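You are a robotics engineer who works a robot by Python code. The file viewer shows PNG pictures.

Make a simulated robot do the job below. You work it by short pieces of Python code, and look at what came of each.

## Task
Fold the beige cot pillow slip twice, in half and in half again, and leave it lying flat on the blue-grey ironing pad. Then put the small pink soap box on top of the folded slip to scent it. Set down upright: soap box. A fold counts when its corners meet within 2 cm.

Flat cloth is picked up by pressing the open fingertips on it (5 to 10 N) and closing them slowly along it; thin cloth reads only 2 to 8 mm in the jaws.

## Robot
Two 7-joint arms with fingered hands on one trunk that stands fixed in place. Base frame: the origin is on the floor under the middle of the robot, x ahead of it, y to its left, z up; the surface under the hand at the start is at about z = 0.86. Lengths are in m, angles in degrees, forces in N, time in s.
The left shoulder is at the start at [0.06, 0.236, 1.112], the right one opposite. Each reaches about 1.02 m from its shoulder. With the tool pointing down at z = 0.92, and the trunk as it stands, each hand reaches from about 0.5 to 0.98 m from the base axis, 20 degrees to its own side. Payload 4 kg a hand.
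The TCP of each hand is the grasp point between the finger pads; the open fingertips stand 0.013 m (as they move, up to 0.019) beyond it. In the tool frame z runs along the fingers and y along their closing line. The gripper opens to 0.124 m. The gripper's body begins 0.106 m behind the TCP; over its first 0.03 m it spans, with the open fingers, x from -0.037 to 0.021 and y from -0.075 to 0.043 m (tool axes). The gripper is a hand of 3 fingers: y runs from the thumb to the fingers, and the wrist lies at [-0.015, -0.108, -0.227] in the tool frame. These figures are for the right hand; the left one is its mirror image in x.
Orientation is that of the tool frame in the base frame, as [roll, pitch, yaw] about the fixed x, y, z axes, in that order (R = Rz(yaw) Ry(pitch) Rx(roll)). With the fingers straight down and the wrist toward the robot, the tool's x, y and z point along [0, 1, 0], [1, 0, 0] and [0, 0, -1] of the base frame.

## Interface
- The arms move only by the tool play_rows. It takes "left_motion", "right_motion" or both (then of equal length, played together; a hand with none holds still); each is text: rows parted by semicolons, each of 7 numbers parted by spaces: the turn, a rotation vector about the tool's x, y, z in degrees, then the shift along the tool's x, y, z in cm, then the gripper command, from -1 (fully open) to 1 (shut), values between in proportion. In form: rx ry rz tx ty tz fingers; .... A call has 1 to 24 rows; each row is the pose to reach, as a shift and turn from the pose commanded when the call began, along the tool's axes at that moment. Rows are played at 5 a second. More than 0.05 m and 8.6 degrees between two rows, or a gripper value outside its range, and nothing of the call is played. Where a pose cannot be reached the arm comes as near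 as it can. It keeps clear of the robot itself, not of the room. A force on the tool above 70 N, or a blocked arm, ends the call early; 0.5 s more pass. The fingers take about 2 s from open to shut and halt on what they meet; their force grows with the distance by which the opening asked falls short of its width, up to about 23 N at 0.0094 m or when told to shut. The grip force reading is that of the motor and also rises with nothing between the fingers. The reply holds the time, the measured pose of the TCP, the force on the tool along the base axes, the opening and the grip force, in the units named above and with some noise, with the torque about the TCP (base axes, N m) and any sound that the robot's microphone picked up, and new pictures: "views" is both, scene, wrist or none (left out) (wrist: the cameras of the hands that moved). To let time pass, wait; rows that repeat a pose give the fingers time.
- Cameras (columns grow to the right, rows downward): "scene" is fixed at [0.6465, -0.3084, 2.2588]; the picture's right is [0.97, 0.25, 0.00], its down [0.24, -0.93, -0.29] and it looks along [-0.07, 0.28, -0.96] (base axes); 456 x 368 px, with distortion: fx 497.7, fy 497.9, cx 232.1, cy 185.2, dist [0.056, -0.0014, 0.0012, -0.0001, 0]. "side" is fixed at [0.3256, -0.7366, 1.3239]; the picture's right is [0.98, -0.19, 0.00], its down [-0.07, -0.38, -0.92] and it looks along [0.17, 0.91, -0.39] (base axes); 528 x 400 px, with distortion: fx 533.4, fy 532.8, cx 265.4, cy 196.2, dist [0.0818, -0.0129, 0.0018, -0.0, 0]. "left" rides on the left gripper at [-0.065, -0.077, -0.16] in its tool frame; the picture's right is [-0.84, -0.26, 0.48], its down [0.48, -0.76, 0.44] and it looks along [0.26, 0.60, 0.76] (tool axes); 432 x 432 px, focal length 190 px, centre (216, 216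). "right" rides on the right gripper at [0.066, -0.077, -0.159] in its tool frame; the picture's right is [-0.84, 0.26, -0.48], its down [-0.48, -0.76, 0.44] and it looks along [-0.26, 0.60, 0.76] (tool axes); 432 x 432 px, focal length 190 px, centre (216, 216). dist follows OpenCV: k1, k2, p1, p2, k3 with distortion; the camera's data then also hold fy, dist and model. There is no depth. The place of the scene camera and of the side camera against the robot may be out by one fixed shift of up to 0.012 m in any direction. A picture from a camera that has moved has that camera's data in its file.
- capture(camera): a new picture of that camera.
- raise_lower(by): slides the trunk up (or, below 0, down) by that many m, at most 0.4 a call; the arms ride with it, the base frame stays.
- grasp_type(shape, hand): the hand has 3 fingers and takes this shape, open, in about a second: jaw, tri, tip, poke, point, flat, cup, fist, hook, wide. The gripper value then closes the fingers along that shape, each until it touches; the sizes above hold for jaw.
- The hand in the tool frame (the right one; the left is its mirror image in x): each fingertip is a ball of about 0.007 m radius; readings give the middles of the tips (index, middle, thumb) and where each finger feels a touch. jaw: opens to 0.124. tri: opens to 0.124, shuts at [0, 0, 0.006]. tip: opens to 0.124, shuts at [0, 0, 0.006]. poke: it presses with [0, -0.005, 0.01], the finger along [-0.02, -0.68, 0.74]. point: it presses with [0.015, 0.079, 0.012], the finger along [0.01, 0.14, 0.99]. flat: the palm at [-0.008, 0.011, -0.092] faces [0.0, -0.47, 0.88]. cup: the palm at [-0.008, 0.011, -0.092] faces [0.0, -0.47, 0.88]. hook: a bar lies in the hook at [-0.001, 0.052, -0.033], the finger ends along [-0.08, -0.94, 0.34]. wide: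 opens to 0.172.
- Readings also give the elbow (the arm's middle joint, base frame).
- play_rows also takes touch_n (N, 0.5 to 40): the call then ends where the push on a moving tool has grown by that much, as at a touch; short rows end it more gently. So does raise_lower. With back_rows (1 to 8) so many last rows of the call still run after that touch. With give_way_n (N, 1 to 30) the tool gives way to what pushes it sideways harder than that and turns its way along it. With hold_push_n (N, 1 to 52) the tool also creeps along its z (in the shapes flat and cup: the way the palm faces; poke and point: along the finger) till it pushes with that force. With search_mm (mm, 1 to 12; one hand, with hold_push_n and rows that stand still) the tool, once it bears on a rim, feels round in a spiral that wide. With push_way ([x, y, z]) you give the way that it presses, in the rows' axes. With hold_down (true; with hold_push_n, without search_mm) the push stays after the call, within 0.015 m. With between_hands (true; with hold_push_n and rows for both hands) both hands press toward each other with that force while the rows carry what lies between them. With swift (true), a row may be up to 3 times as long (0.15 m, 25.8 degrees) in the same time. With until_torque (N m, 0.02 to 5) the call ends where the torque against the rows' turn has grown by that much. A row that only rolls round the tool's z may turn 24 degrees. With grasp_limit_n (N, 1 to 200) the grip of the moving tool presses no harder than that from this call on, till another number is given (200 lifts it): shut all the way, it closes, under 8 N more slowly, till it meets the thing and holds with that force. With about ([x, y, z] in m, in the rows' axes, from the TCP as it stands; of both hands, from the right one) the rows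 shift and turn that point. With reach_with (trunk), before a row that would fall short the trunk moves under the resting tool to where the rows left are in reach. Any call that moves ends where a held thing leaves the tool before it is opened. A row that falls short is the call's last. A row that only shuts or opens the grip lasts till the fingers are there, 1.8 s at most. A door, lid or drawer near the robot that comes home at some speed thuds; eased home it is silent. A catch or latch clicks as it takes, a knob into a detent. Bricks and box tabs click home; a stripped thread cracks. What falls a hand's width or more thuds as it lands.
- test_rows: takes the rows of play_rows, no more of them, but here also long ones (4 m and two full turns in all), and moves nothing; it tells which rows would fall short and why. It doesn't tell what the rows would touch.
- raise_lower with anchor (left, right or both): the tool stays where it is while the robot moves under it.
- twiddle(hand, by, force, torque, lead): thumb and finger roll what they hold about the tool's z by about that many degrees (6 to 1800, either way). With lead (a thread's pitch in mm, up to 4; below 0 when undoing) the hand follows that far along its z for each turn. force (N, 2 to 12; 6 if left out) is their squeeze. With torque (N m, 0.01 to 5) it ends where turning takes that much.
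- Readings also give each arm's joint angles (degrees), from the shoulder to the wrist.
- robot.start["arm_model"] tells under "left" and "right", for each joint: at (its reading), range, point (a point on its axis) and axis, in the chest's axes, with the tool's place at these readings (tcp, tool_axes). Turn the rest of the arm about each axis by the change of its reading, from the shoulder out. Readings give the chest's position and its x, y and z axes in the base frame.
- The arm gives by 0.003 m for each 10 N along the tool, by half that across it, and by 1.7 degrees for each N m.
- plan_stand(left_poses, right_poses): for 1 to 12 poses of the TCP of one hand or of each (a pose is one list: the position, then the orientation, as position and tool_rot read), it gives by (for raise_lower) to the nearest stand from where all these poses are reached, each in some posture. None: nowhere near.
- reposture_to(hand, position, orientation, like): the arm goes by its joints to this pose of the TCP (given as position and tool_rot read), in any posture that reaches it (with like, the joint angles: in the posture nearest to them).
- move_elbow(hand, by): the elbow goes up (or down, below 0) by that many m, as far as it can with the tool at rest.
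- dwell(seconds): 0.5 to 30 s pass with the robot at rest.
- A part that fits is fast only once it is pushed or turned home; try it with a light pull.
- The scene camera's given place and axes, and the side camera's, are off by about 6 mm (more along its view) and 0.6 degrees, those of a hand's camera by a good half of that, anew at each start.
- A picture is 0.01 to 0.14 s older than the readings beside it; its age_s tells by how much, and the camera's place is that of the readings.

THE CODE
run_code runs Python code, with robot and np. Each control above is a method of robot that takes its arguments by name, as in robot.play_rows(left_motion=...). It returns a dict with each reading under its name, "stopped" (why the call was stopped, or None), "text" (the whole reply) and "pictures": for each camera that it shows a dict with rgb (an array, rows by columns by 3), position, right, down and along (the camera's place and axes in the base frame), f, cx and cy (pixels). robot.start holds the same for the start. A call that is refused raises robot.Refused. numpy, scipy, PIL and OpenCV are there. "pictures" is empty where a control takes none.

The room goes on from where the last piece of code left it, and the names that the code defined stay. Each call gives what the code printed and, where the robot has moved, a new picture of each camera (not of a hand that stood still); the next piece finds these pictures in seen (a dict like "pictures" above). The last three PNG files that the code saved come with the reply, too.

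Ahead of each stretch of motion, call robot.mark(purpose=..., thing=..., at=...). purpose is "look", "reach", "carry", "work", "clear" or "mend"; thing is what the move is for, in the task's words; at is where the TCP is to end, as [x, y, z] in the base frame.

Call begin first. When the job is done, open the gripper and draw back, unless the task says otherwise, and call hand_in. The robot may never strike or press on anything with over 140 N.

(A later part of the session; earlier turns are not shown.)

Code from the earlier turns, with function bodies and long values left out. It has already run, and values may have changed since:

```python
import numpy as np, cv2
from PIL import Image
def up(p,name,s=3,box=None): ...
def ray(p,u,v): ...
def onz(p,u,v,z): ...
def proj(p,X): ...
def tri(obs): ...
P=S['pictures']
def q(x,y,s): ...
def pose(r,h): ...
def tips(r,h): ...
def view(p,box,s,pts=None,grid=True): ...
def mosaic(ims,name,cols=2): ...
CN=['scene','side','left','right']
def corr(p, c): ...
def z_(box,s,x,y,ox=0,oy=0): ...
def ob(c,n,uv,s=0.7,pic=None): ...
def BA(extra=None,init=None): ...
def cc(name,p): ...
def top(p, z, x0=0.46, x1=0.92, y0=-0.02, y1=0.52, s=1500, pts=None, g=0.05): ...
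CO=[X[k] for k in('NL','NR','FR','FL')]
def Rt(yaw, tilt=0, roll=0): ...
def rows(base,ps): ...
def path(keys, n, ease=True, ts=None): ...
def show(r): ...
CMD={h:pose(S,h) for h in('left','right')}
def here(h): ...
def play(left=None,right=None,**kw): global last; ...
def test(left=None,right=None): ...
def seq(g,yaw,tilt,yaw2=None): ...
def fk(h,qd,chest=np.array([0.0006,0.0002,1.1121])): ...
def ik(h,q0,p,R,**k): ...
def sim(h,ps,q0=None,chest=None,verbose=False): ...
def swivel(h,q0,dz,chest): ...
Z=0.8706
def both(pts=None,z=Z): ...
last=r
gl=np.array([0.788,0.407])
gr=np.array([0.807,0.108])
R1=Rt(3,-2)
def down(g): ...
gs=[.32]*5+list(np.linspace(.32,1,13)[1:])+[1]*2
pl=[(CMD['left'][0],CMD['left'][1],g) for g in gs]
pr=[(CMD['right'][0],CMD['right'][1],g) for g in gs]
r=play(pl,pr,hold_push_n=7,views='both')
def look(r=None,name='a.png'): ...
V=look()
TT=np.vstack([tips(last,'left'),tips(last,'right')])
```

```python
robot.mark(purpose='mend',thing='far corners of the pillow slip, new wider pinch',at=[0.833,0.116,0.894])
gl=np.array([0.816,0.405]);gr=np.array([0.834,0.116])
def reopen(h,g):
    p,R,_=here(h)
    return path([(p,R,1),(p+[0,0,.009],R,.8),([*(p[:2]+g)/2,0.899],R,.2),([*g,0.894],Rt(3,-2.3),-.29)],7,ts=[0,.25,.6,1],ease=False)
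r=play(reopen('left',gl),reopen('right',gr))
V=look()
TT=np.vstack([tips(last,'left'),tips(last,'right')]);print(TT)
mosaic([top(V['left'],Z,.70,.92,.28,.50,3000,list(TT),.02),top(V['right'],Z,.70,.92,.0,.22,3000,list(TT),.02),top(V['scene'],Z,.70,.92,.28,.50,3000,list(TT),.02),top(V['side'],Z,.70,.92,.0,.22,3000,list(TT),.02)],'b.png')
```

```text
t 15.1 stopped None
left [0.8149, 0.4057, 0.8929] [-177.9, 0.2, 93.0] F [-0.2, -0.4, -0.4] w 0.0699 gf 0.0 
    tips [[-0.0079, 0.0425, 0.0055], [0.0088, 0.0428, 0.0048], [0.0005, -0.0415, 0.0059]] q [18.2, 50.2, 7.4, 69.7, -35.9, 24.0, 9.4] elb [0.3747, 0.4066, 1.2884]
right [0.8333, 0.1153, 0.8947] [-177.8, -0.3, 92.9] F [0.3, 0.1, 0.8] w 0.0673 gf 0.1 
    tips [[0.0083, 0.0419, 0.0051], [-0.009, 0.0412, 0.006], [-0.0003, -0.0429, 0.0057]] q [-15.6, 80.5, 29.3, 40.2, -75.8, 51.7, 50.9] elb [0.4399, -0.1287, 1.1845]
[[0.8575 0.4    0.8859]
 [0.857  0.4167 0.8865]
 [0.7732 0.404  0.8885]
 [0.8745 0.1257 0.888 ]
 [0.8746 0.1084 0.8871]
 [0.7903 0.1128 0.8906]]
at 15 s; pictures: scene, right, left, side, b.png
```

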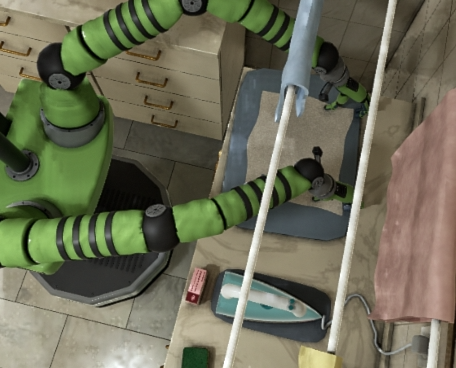

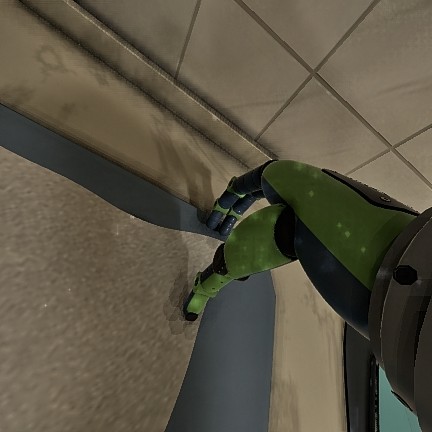

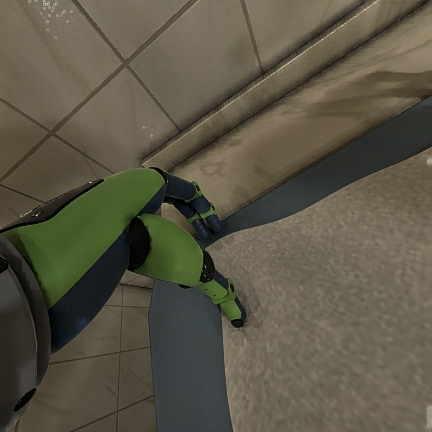

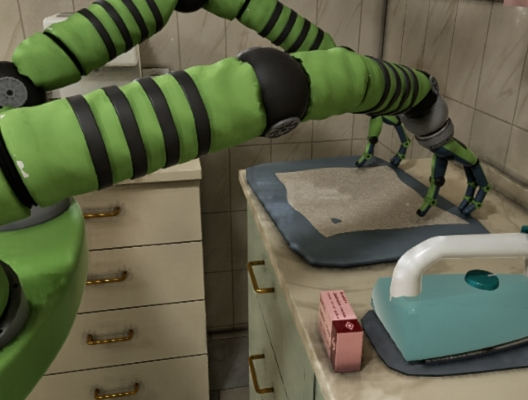

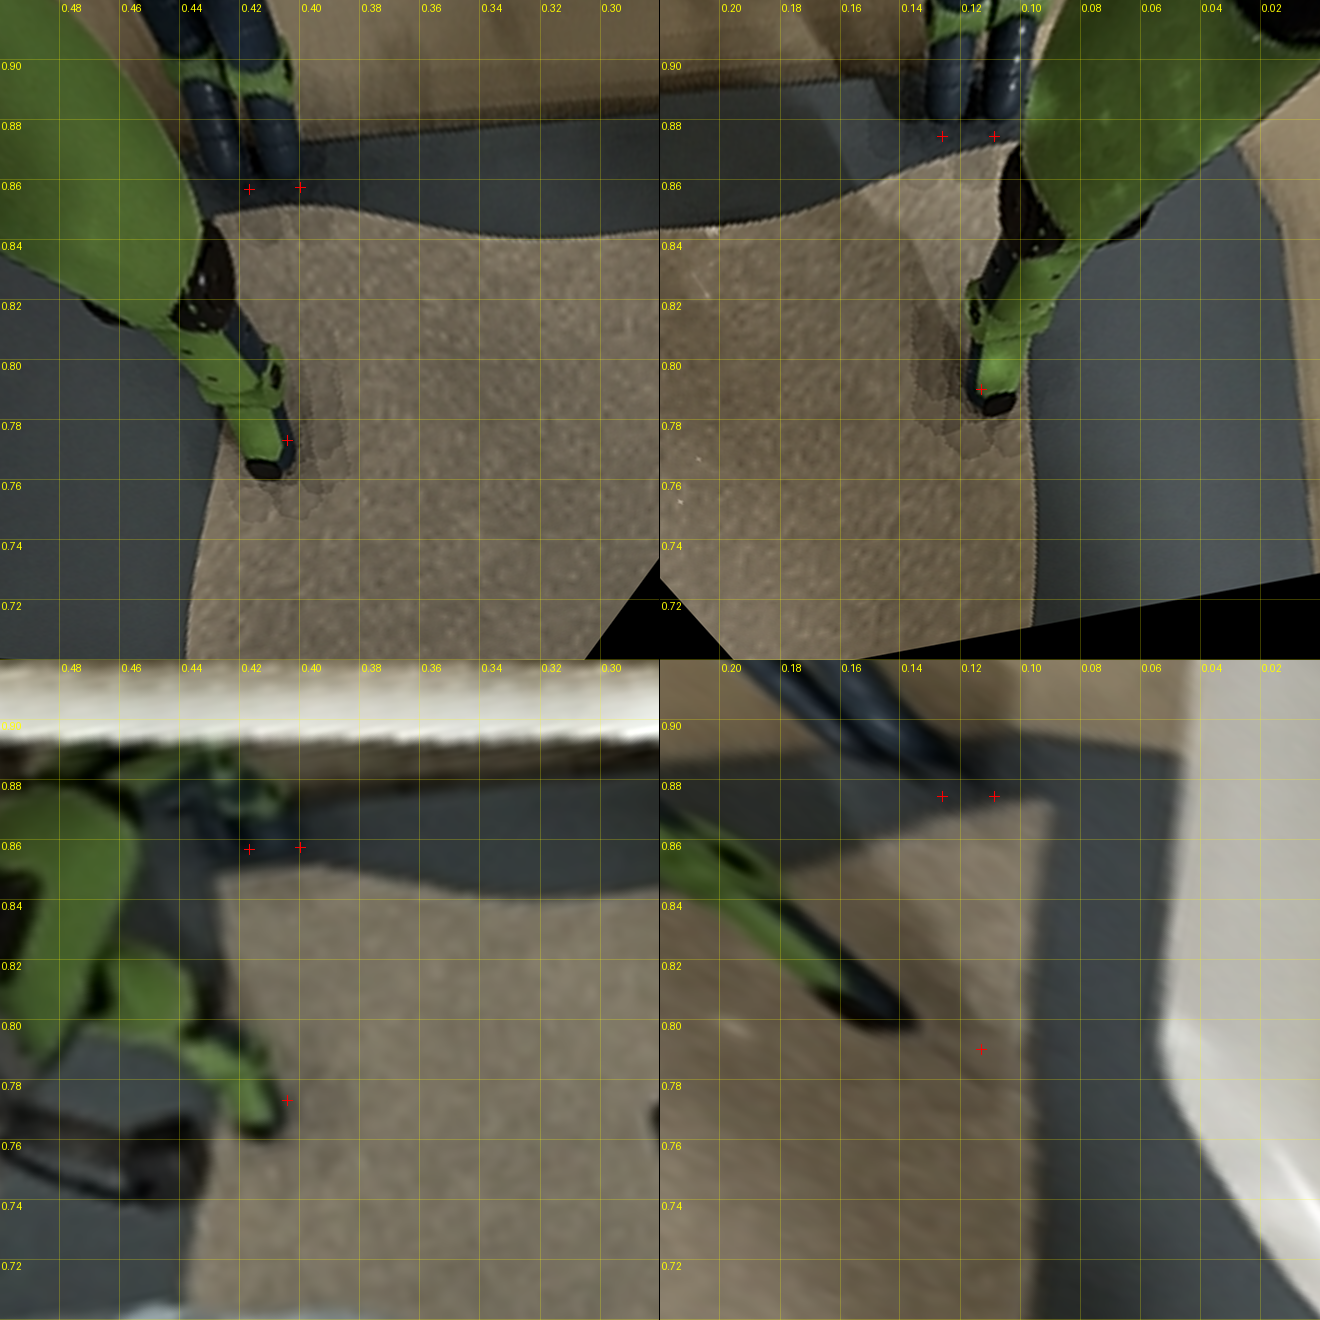

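```python
robot.mark(purpose='mend',thing='press the open fingertips at the far corners of the pillow slip',at=[0.834,0.116,0.882])
def down(g): return [([*g,z],Rt(3,-2.3),-.29) for z in(0.889,0.885,0.883,0.8815,0.8815,0.8815,0.8815)]
r=play(down(gl),down(gr))
print(r['text'])
TT=np.vstack([tips(last,'left'),tips(last,'right')]);print(TT)
```

```text
t 17.1 stopped None
left [0.8159, 0.4054, 0.885] [-178.6, 0.2, 92.9] F [-1.7, -1.0, 5.3] w 0.0809 gf 0.0 
    tips [[-0.0076, 0.0467, 0.0054], [0.0079, 0.0462, 0.0054], [0.0, -0.048, 0.0044]] q [18.3, 51.0, 7.0, 69.6, -36.1, 22.5, 9.6] elb [0.3782, 0.4039, 1.2825]
right [0.8355, 0.1173, 0.8853] [-178.2, -0.5, 92.9] F [0.1, 0.4, 5.5] w 0.0803 gf 0.1 
    tips [[0.0082, 0.0468, 0.004], [-0.0088, 0.0468, 0.0046], [0.0009, -0.0483, 0.0046]] q [-15.5, 81.0, 28.5, 40.8, -76.3, 50.3, 52.1] elb [0.4381, -0.1285, 1.183]
time_s: 17.1
left_position: [0.8159, 0.4054, 0.885]
left_tool_rot: [-178.6, 0.2, 92.9]
left_contact_force: [-1.7, -1.0, 5.3]
left_mean force: [-1.19, -0.29, 5.33]
left_torque: [0.02, -0.23, -0.07]
left_width: 0.0809
left_grasp_force: 0.0
left_shape: jaw
left_fingertips: [[-0.0076, 0.0467, 0.0054], [0.0079, 0.0462, 0.0054], [0.0, -0.048, 0.0044]]
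left_touch: [[-0.012, 0.0487, 0.013], [0.0121, 0.0458, 0.0128], -]
left_joint angles: [18.3, 51.0, 7.0, 69.6, -36.1, 22.5, 9.6]
left_elbow: [0.3782, 0.4039, 1.2825]
right_position: [0.8355, 0.1173, 0.8853]
right_tool_rot: [-178.2, -0.5, 92.9]
right_contact_force: [0.1, 0.4, 5.5]
right_mean force: [-0.33, -0.58, 5.59]
right_torque: [0.04, -0.27, -0.01]
right_width: 0.0803
right_grasp_force: 0.1
right_shape: jaw
right_fingertips: [[0.0082, 0.0468, 0.004], [-0.0088, 0.0468, 0.0046], [0.0009, -0.0483, 0.0046]]
right_touch: [[0.0118, 0.0483, 0.0127], [-0.0127, 0.046, 0.0128], -]
right_joint angles: [-15.5, 81.0, 28.5, 40.8, -76.3, 50.3, 52.1]
right_elbow: [0.4381, -0.1285, 1.183]
left joints allow a turn about the tool's z of: [60.0, -90.0]
right joints allow a turn about the tool's z of: [20.0, -50.0]
trunk travel left (down, up): [-0.475, 0.115]
chest position: [0.0021, 0.0015, 1.1112]
chest axes: [[1.0, 0.0001, -0.0023], [-0.0001, 1.0, -0.001], [0.0023, 0.001, 1.0]]
[[0.8628 0.4001 0.8785]
 [0.8615 0.4156 0.8784]
 [0.7679 0.403  0.8818]
 [0.8817 0.1279 0.8799]
 [0.8825 0.1109 0.8792]
 [0.7871 0.1158 0.8822]]
at 17 s; pictures: scene, right, left, side
```

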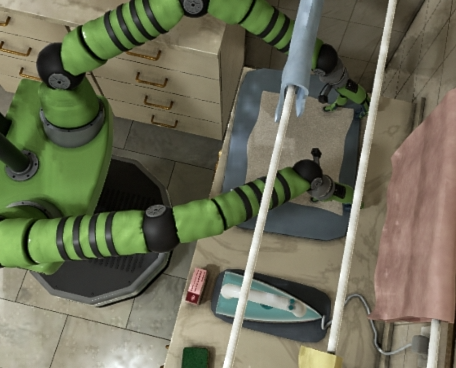

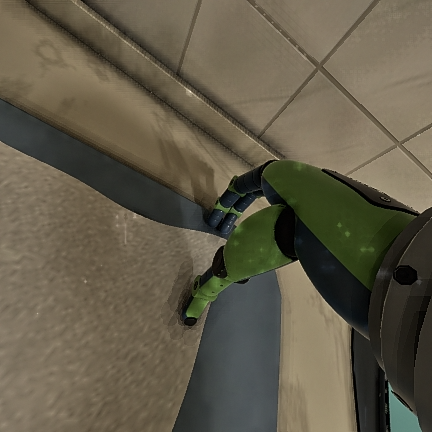

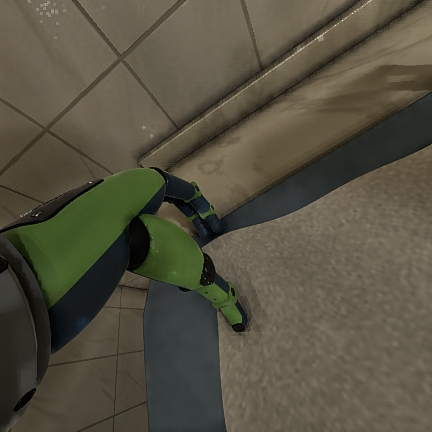

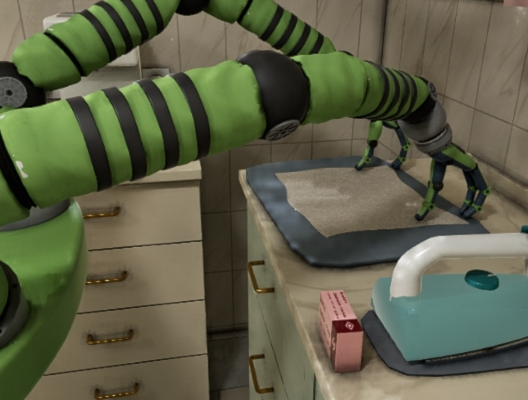

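```python
def wc(g): return 0.062*(1-g)+0.0145
def zt(w): return np.interp(w,[.015,.035,.057,.084,.095,.138],[.007,.0074,.007,.0057,.0044,.002])
def pinch_pose(c0,yaw,g0,g,back,zf=0.8838,zth=0.8797,pre=0.0038,cap=5):
    w0,w=wc(g0),wc(g);e=np.array([np.cos(np.radians(yaw)),np.sin(np.radians(yaw))])
    s=(zf-zth-zt(w))/w;th=max(np.degrees(np.arcsin(s)),-cap)
    z=(zf+zth+zt(w))/2
    fr=(w0-w)/(w0-wc(1))
    c=np.array(c0)+e*((w0-w)/2-back*fr)
    return ([*c,z-pre],Rt(yaw,th-.6),g)
robot.mark(purpose='work',thing='pinch up the far corners of the pillow slip',at=[0.842,0.116,0.881])
gs=[-.29]*3+list(np.linspace(-.29,.25,10)[1:])+[.25]*2
pl=[pinch_pose(gl,3,-.29,g,.024) for g in gs];pr=[pinch_pose(gr,3,-.29,g,.024) for g in gs]
test(pl+[pinch_pose(gl,3,-.29,1,.024)],pr+[pinch_pose(gr,3,-.29,1,.024)])
r=play(pl,pr)
def ft(r):
    for h in('left','right'): print(h,'mean',r.get(h+'_mean force'),'tq',r[h+'_torque'],'touch',r.get(h+'_touch'))
ft(r)
V=look()
mosaic([view(V['left'],(150,170,310,330),4),view(V['right'],(130,170,290,330),4)],'a.png')
view(V['side'],(250,110,510,270),5).save('b.png')
```

```text
right hand would fall short: row 15 (row 15: the arm is stretched; short by 0.004 m and 1.0 degrees; no clear posture reaches the last pose from here; it does with the tool turned by [22.0, -20.0, -2.0] degrees about the base axes; with reach_with the robot looks for a place from which the rows are in reach)
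left fingertips at the last pose, as now bent (base frame): [[0.878, 0.401, 0.871], [0.878, 0.417, 0.871], [0.784, 0.404, 0.88]]
right fingertips at the last pose, as now bent (base frame): [[0.895, 0.127, 0.873], [0.896, 0.11, 0.874], [0.801, 0.114, 0.882]]
t 20.3 stopped stopped in row 14 (right hand): the held thing left the tool; the commanded pose is now the measured one
left [0.8214, 0.4063, 0.8856] [-176.6, -0.2, 93.2] F [-0.7, -1.4, 2.7] w 0.0337 gf 5.6 
    tips [[-0.0076, 0.0216, 0.0033], [0.0089, 0.0245, 0.004], [-0.0006, -0.0231, 0.0087]] q [18.1, 52.5, 7.8, 66.0, -35.2, 26.8, 8.2] elb [0.3824, 0.4023, 1.2731]
right [0.8403, 0.1178, 0.8865] [-177.0, 0.0, 93.1] F [-0.7, -0.2, 1.2] w 0.0508 gf 0.0 
    tips [[0.0086, 0.0286, 0.0036], [-0.0093, 0.0303, 0.0038], [-0.0006, -0.0356, 0.0072]] q [-16.6, 83.9, 30.1, 33.5, -73.6, 53.1, 46.0] elb [0.4369, -0.1155, 1.1646]
left mean [-3.57, -0.23, 10.78] tq [0.01, 0.09, 0.0] touch None
right mean [-3.53, -0.06, 7.81] tq [0.02, -0.02, -0.02] touch None
at 21 s; pictures: scene, right, left, side, a.png, b.png
```

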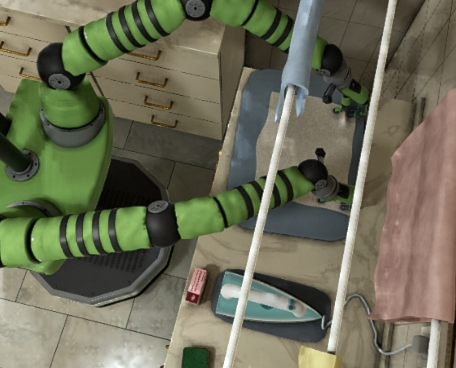

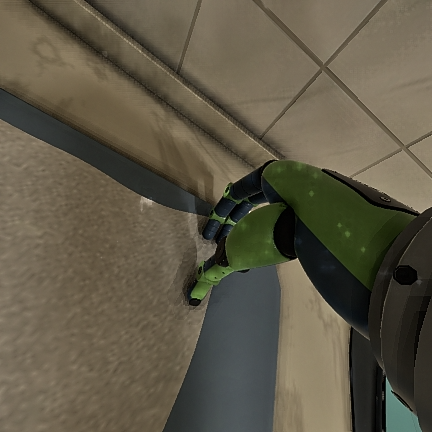

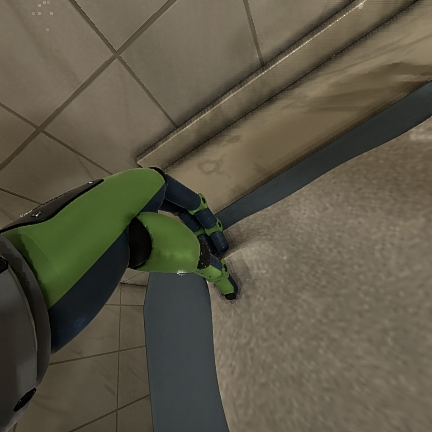

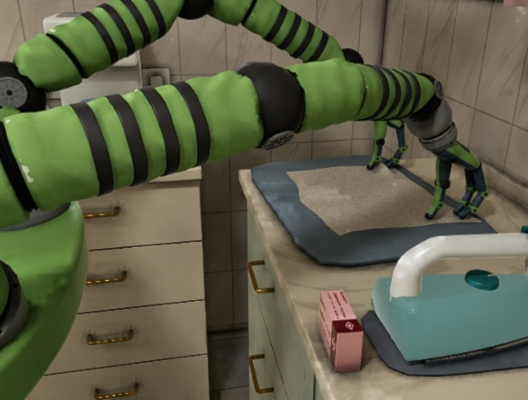

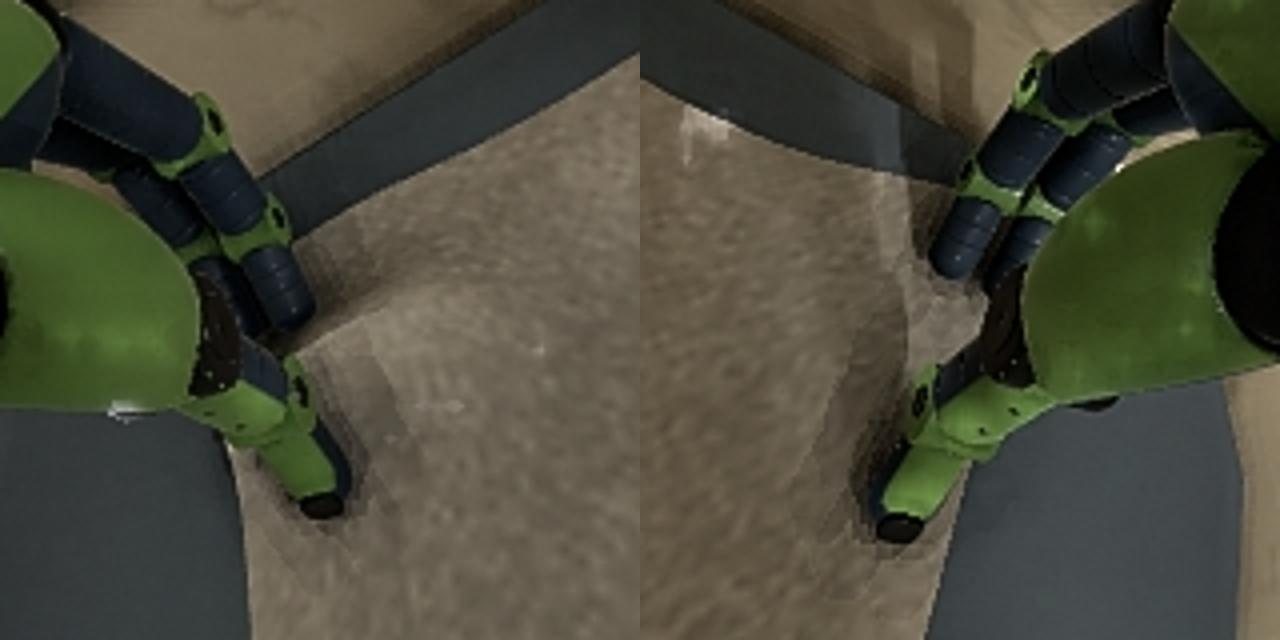

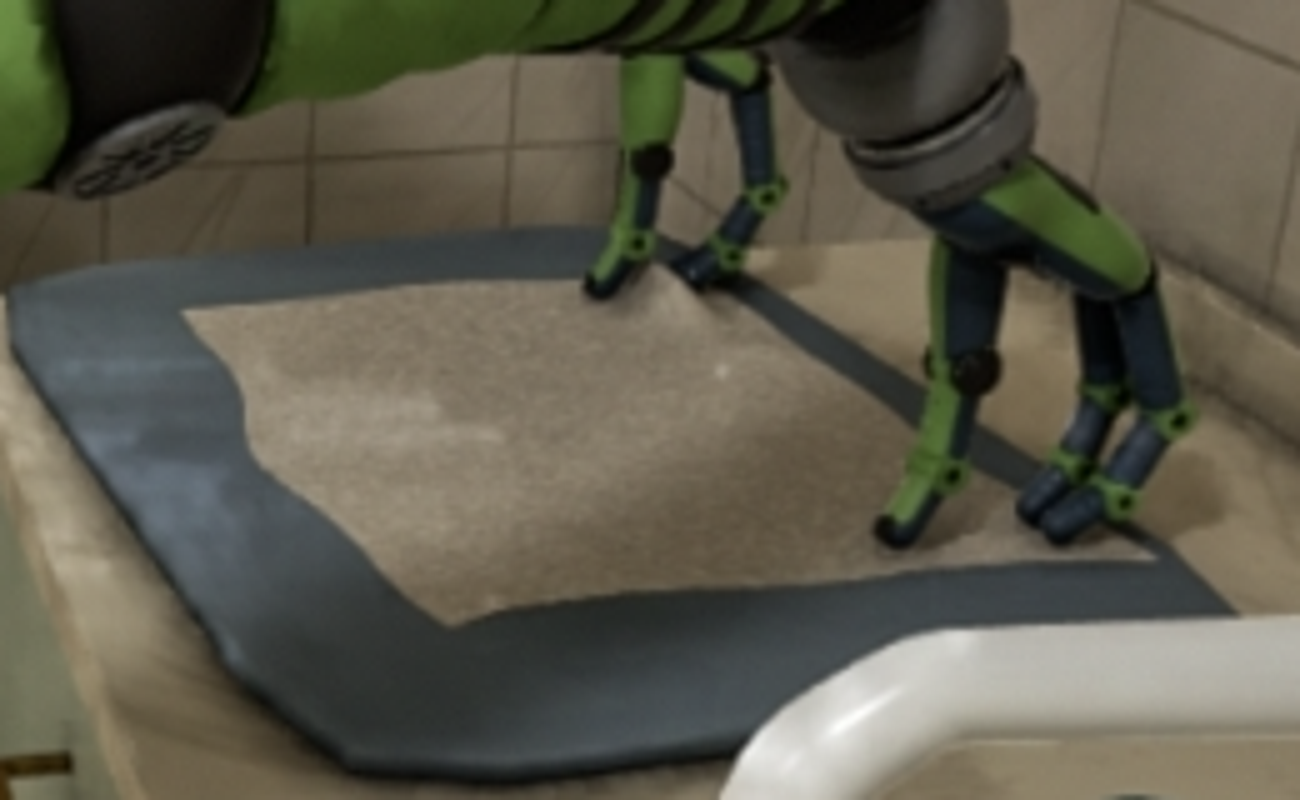

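```python
print(r['text'])
TT=np.vstack([tips(last,'left'),tips(last,'right')]);print(TT)
mosaic([top(cc('scene',P['scene']),Z,.46,.94,pts=CO),top(V['scene'],Z,.46,.94,pts=CO),top(cc('side',P['side']),Z,.46,.94,pts=CO),top(V['side'],Z,.46,.94,pts=CO)],'a.png')
mosaic([top(V['left'],Z,.72,.94,.28,.50,3000,list(TT),.02),top(V['right'],Z,.72,.94,.0,.22,3000,list(TT),.02)],'b.png')
mosaic([view(V['side'],(355,135,415,185),11,TT),view(V['side'],(415,185,495,235),9,TT)],'c.png')
```

```text
time_s: 20.3
left_position: [0.8214, 0.4063, 0.8856]
left_tool_rot: [-176.6, -0.2, 93.2]
left_contact_force: [-0.7, -1.4, 2.7]
left_mean force: [-3.57, -0.23, 10.78]
left_torque: [0.01, 0.09, 0.0]
left_width: 0.0337
left_grasp_force: 5.6
left_shape: jaw
left_fingertips: [[-0.0076, 0.0216, 0.0033], [0.0089, 0.0245, 0.004], [-0.0006, -0.0231, 0.0087]]
left_joint angles: [18.1, 52.5, 7.8, 66.0, -35.2, 26.8, 8.2]
left_elbow: [0.3824, 0.4023, 1.2731]
right_position: [0.8403, 0.1178, 0.8865]
right_tool_rot: [-177.0, 0.0, 93.1]
right_contact_force: [-0.7, -0.2, 1.2]
right_mean force: [-3.53, -0.06, 7.81]
right_torque: [0.02, -0.02, -0.02]
right_width: 0.0508
right_grasp_force: 0.0
right_shape: jaw
right_fingertips: [[0.0086, 0.0286, 0.0036], [-0.0093, 0.0303, 0.0038], [-0.0006, -0.0356, 0.0072]]
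right_joint angles: [-16.6, 83.9, 30.1, 33.5, -73.6, 53.1, 46.0]
right_elbow: [0.4369, -0.1155, 1.1646]
left joints allow a turn about the tool's z of: [50.0, -90.0]
right joints allow a turn about the tool's z of: [10.0, -40.0]
trunk travel left (down, up): [-0.475, 0.115]
chest position: [0.0036, 0.0006, 1.1116]
chest axes: [[1.0, -0.0001, -0.0028], [0.0001, 1.0, -0.0011], [0.0028, 0.0011, 1.0]]
stopped in row 14 (right hand): the held thing left the tool; the commanded pose is now the measured one
[[0.8432 0.3999 0.881 ]
 [0.8451 0.4166 0.8802]
 [0.7979 0.4044 0.8783]
 [0.8682 0.1279 0.8814]
 [0.8708 0.1101 0.8811]
 [0.8045 0.1153 0.8812]]
at 21 s; pictures: a.png, b.png, c.png
```

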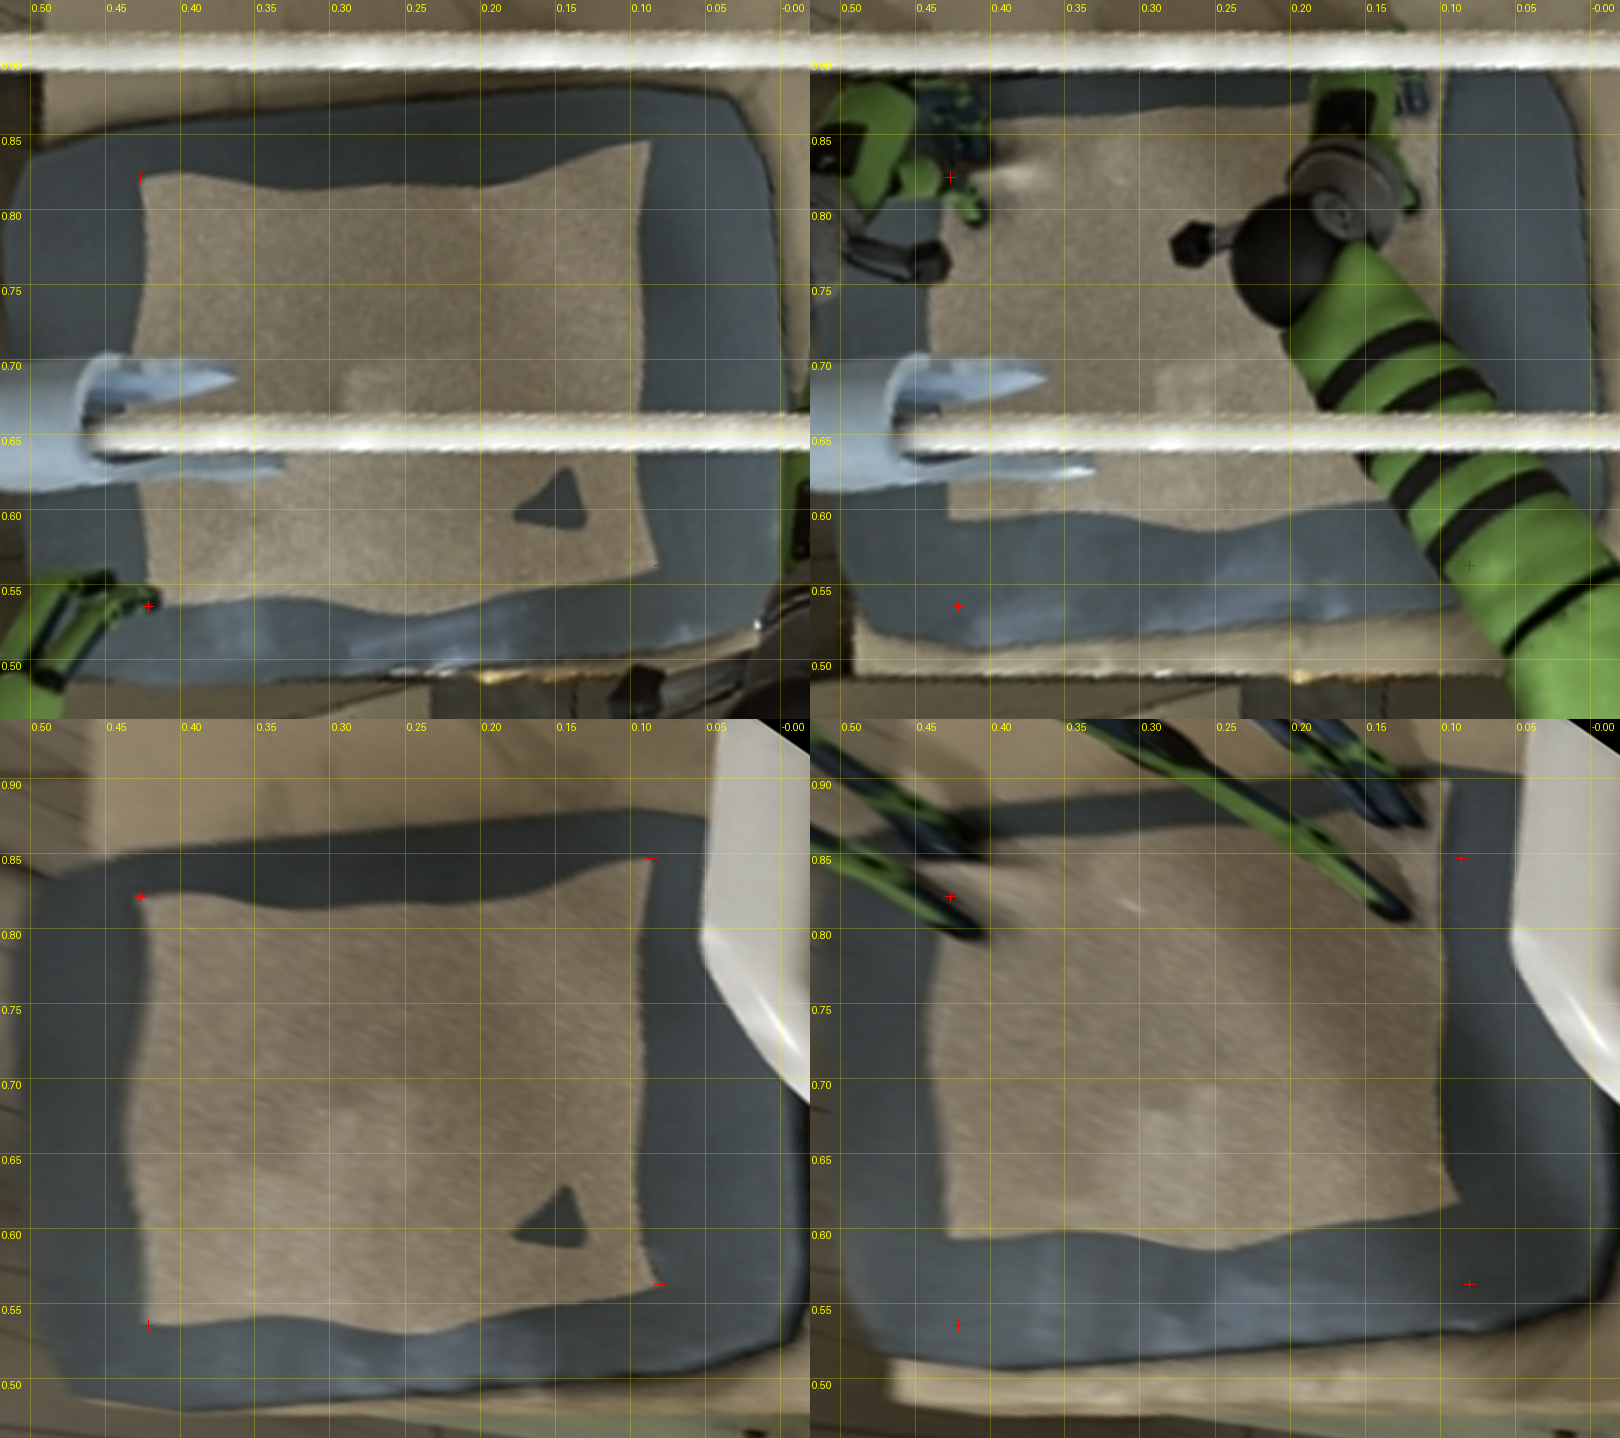

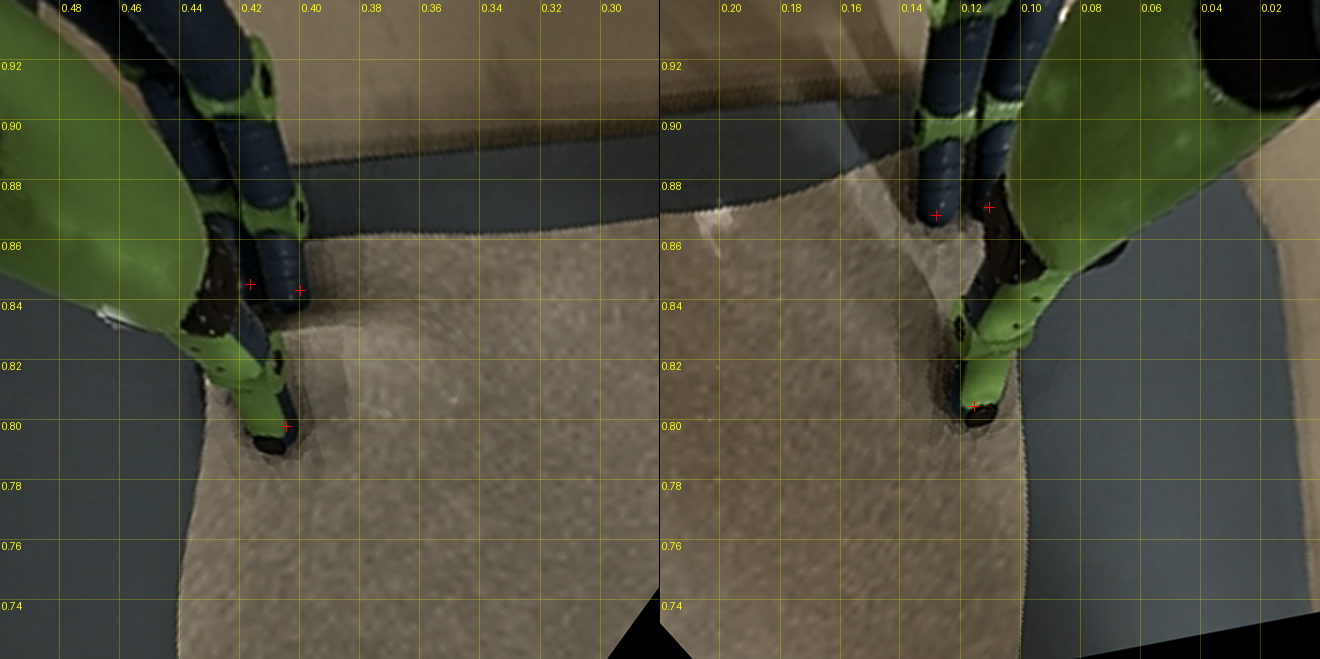

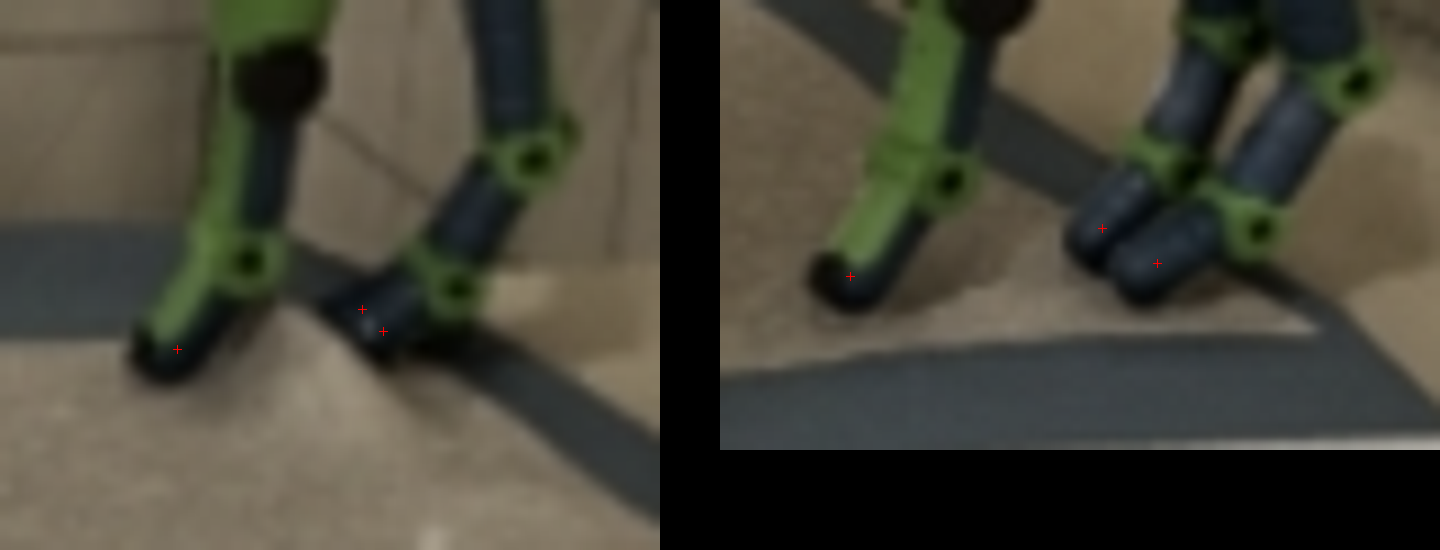

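```python
def avgcap(n,k=6):
    ps=[robot.capture(camera=n)['pictures'][n] for _ in range(k)]
    p=dict(ps[-1]);p['rgb']=np.mean([x['rgb'] for x in ps],0).astype(np.uint8);return cc(n,p)
A={n:avgcap(n,4) for n in('left','side','scene')}
def enh(im,lo=40,hi=190):
    a=np.clip((np.asarray(im).astype(float)-lo)/(hi-lo),0,1)*255;return Image.fromarray(a.astype(np.uint8))
enh(view(A['left'],(190,190,330,310),9)).save('a.png')
mosaic([enh(view(A['side'],(355,145,425,190),14)),enh(view(A['scene'],(305,90,360,135),14))],'b.png',1)
for uv in[(225,259),(245,247),(260,241)]:
    o,d=ray(A['left'],*uv);print(uv,[ (o+d*(x-o[0])/d[0]).round(4) for x in(.818,.822,.826)])
print(robot.capture(camera='side')['text'])
```

```text
(225, 259) [array([0.818 , 0.3952, 0.8953]), array([0.822 , 0.3992, 0.8849]), array([0.826 , 0.4032, 0.8744])]
(245, 247) [array([0.818 , 0.3723, 0.9023]), array([0.822 , 0.3747, 0.8923]), array([0.826 , 0.3772, 0.8823])]
(260, 241) [array([0.818 , 0.3589, 0.9011]), array([0.822 , 0.3604, 0.891 ]), array([0.826 , 0.362 , 0.8809])]
taken
at 21 s; pictures: a.png, b.png
```

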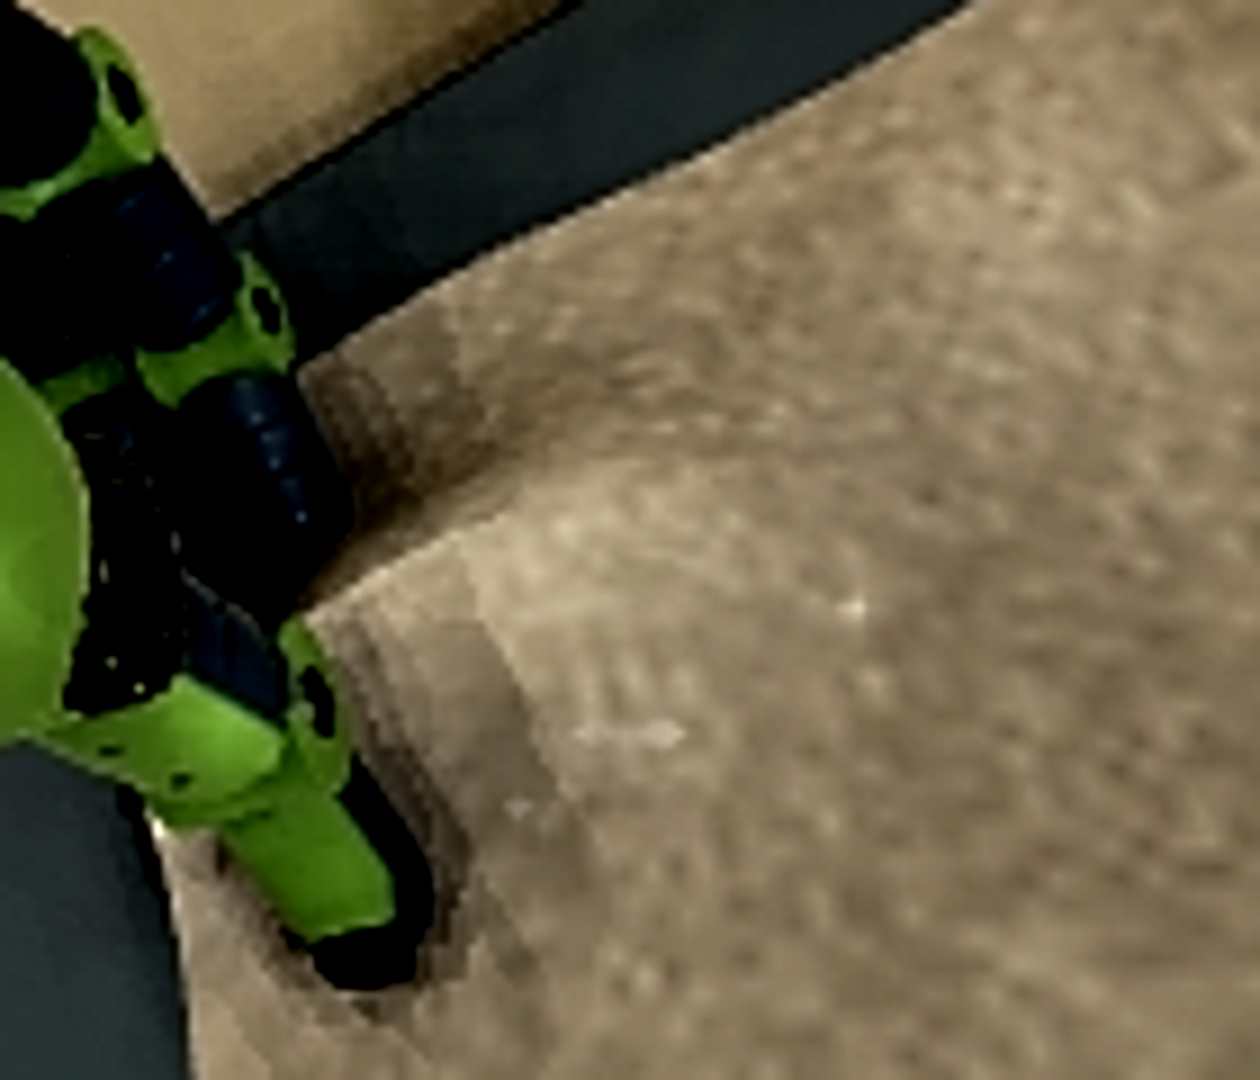

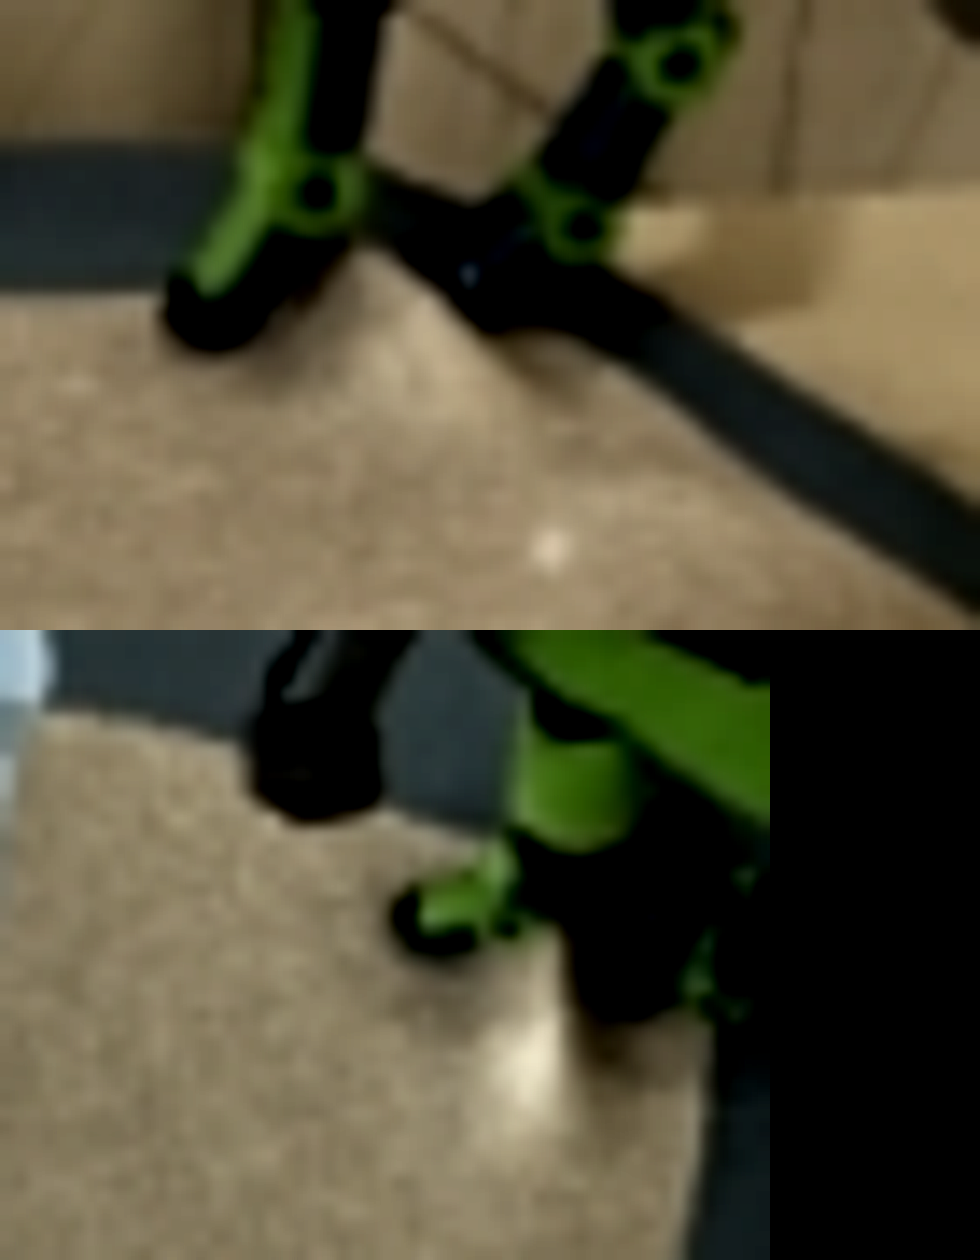

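```python
robot.mark(purpose='work',thing='pinch the far left corner of the pillow slip',at=[0.806,0.405,0.884])
def thumb_fixed(xy,yaw,tilt,g,z):
    R=Rt(yaw,tilt);w=wc(g);off=R@np.array([0,-w/2,zt(w)])
    return (np.array([xy[0]-off[0],xy[1]-off[1],z]),R,g)
th=tips(last,'left')[2][:2];z0=CMD['left'][0][2]
pl=[thumb_fixed(th,3,t,.45,z0) for t in(-5.5,-7.5,-8,-8)]
for g,t in zip(np.linspace(.45,1,9)[1:],np.linspace(-8,-12,9)[1:]): pl.append(thumb_fixed(th,3,t,g,z0))
pl+=[pl[-1]]*3
r=play(pl,None,hold_push_n=6);ft(r)
V=look()
view(V['left'],(150,170,310,330),6).save('a.png')
view(V['side'],(250,110,510,270),5).save('b.png')
```

```text
t 24.2 stopped None
left [0.8075, 0.4042, 0.8846] [-168.3, 0.1, 93.0] F [2.2, -2.8, 4.3] w 0.0027 gf 22.9 
    tips [[-0.0097, 0.008, 0.0043], [0.0092, 0.0084, 0.0041], [0.0007, -0.0068, 0.0062]] q [18.0, 55.4, 9.7, 58.9, -32.8, 39.4, 4.6] elb [0.3947, 0.3982, 1.2582]
right [0.8401, 0.118, 0.887] [-177.0, -0.1, 93.3] F [-1.3, 1.0, 3.4] w 0.0462 gf 0.1 
    tips [[0.0087, 0.0307, 0.0047], [-0.0085, 0.0294, 0.0062], [0.0005, -0.0312, 0.0069]] q [-16.5, 83.7, 30.0, 34.0, -73.7, 52.8, 46.3] elb [0.4365, -0.1169, 1.1677]
left mean [1.92, -0.6, 4.68] tq [-0.01, -0.01, 0.01] touch None
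right mean [-1.66, 0.58, 3.28] tq [0.01, -0.08, 0.03] touch None
at 24 s; pictures: scene, left, side, a.png, b.png
```

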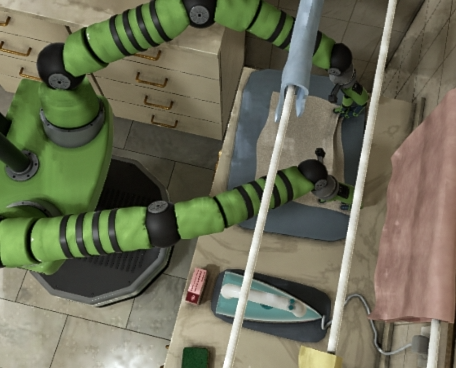

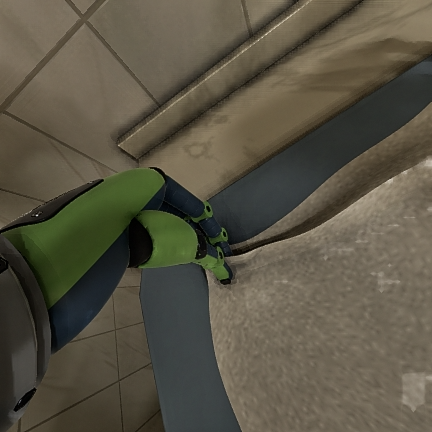

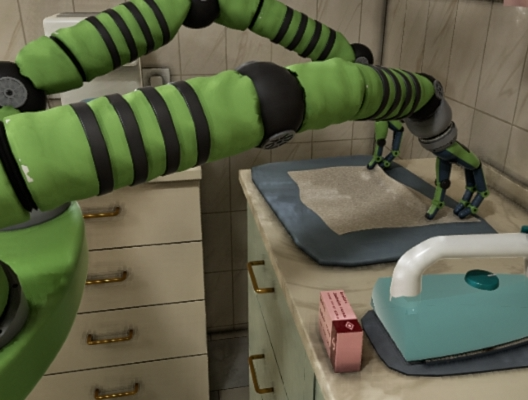

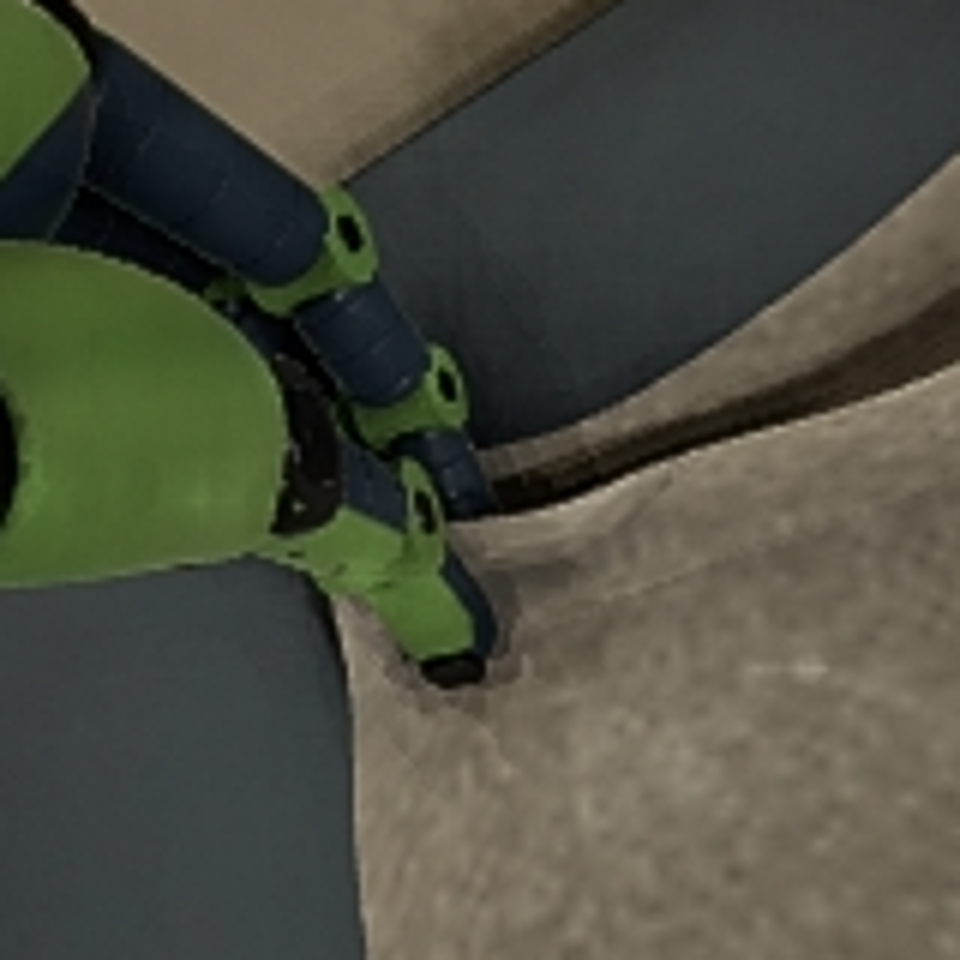

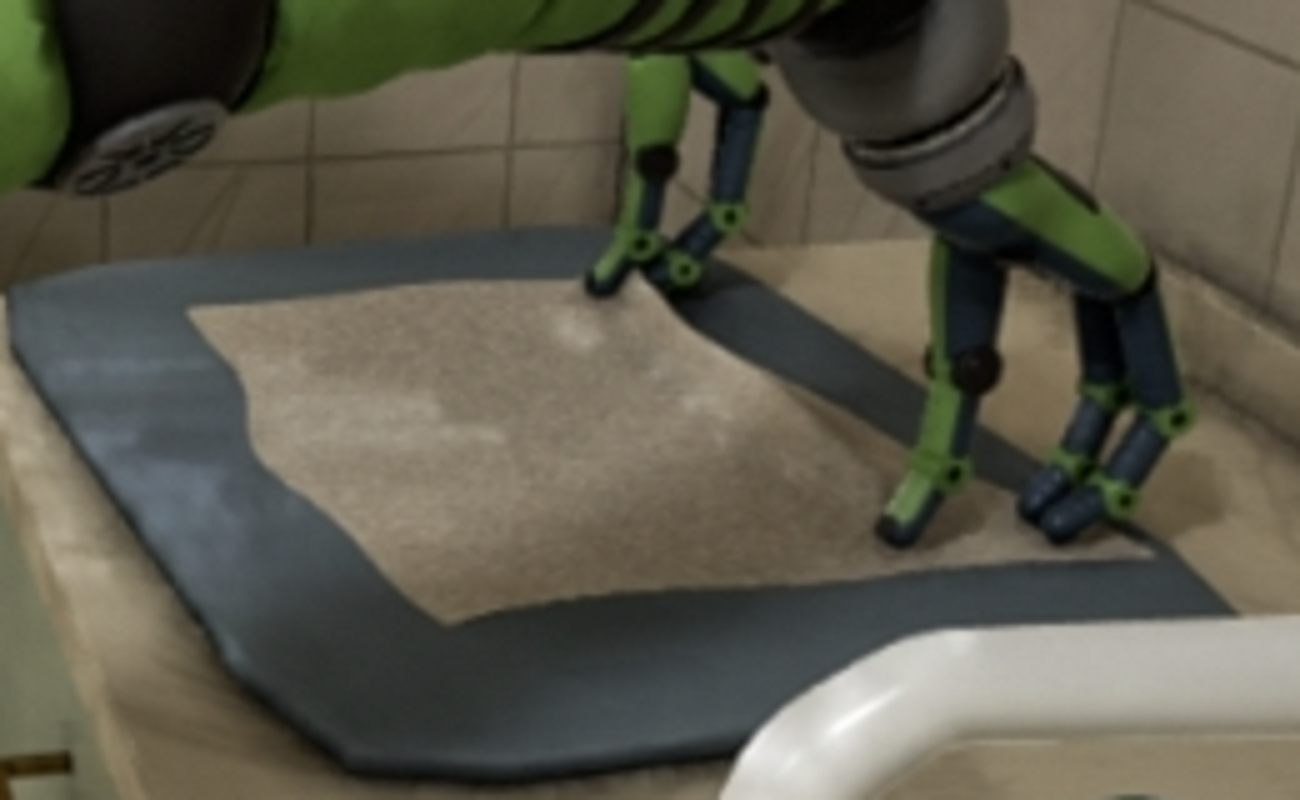

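```python
TT=np.vstack([tips(last,'left'),tips(last,'right')]);print(TT)
mosaic([top(V['left'],Z,.72,.94,.26,.48,3000,list(TT),.02),top(V['right'],Z,.72,.94,.06,.28,3000,list(TT),.02)],'a.png')
enh(view(V['right'],(0,100,290,340),4.5)).save('b.png')
top(V['scene'],Z,.46,.94,s=2400,pts=CO).save('c.png')
```

```text
[[0.815  0.3949 0.8788]
 [0.8144 0.4138 0.8789]
 [0.7996 0.4045 0.8799]
 [0.87   0.1284 0.8807]
 [0.8696 0.1112 0.8793]
 [0.8086 0.1167 0.8817]]
at 24 s; pictures: a.png, b.png, c.png
```

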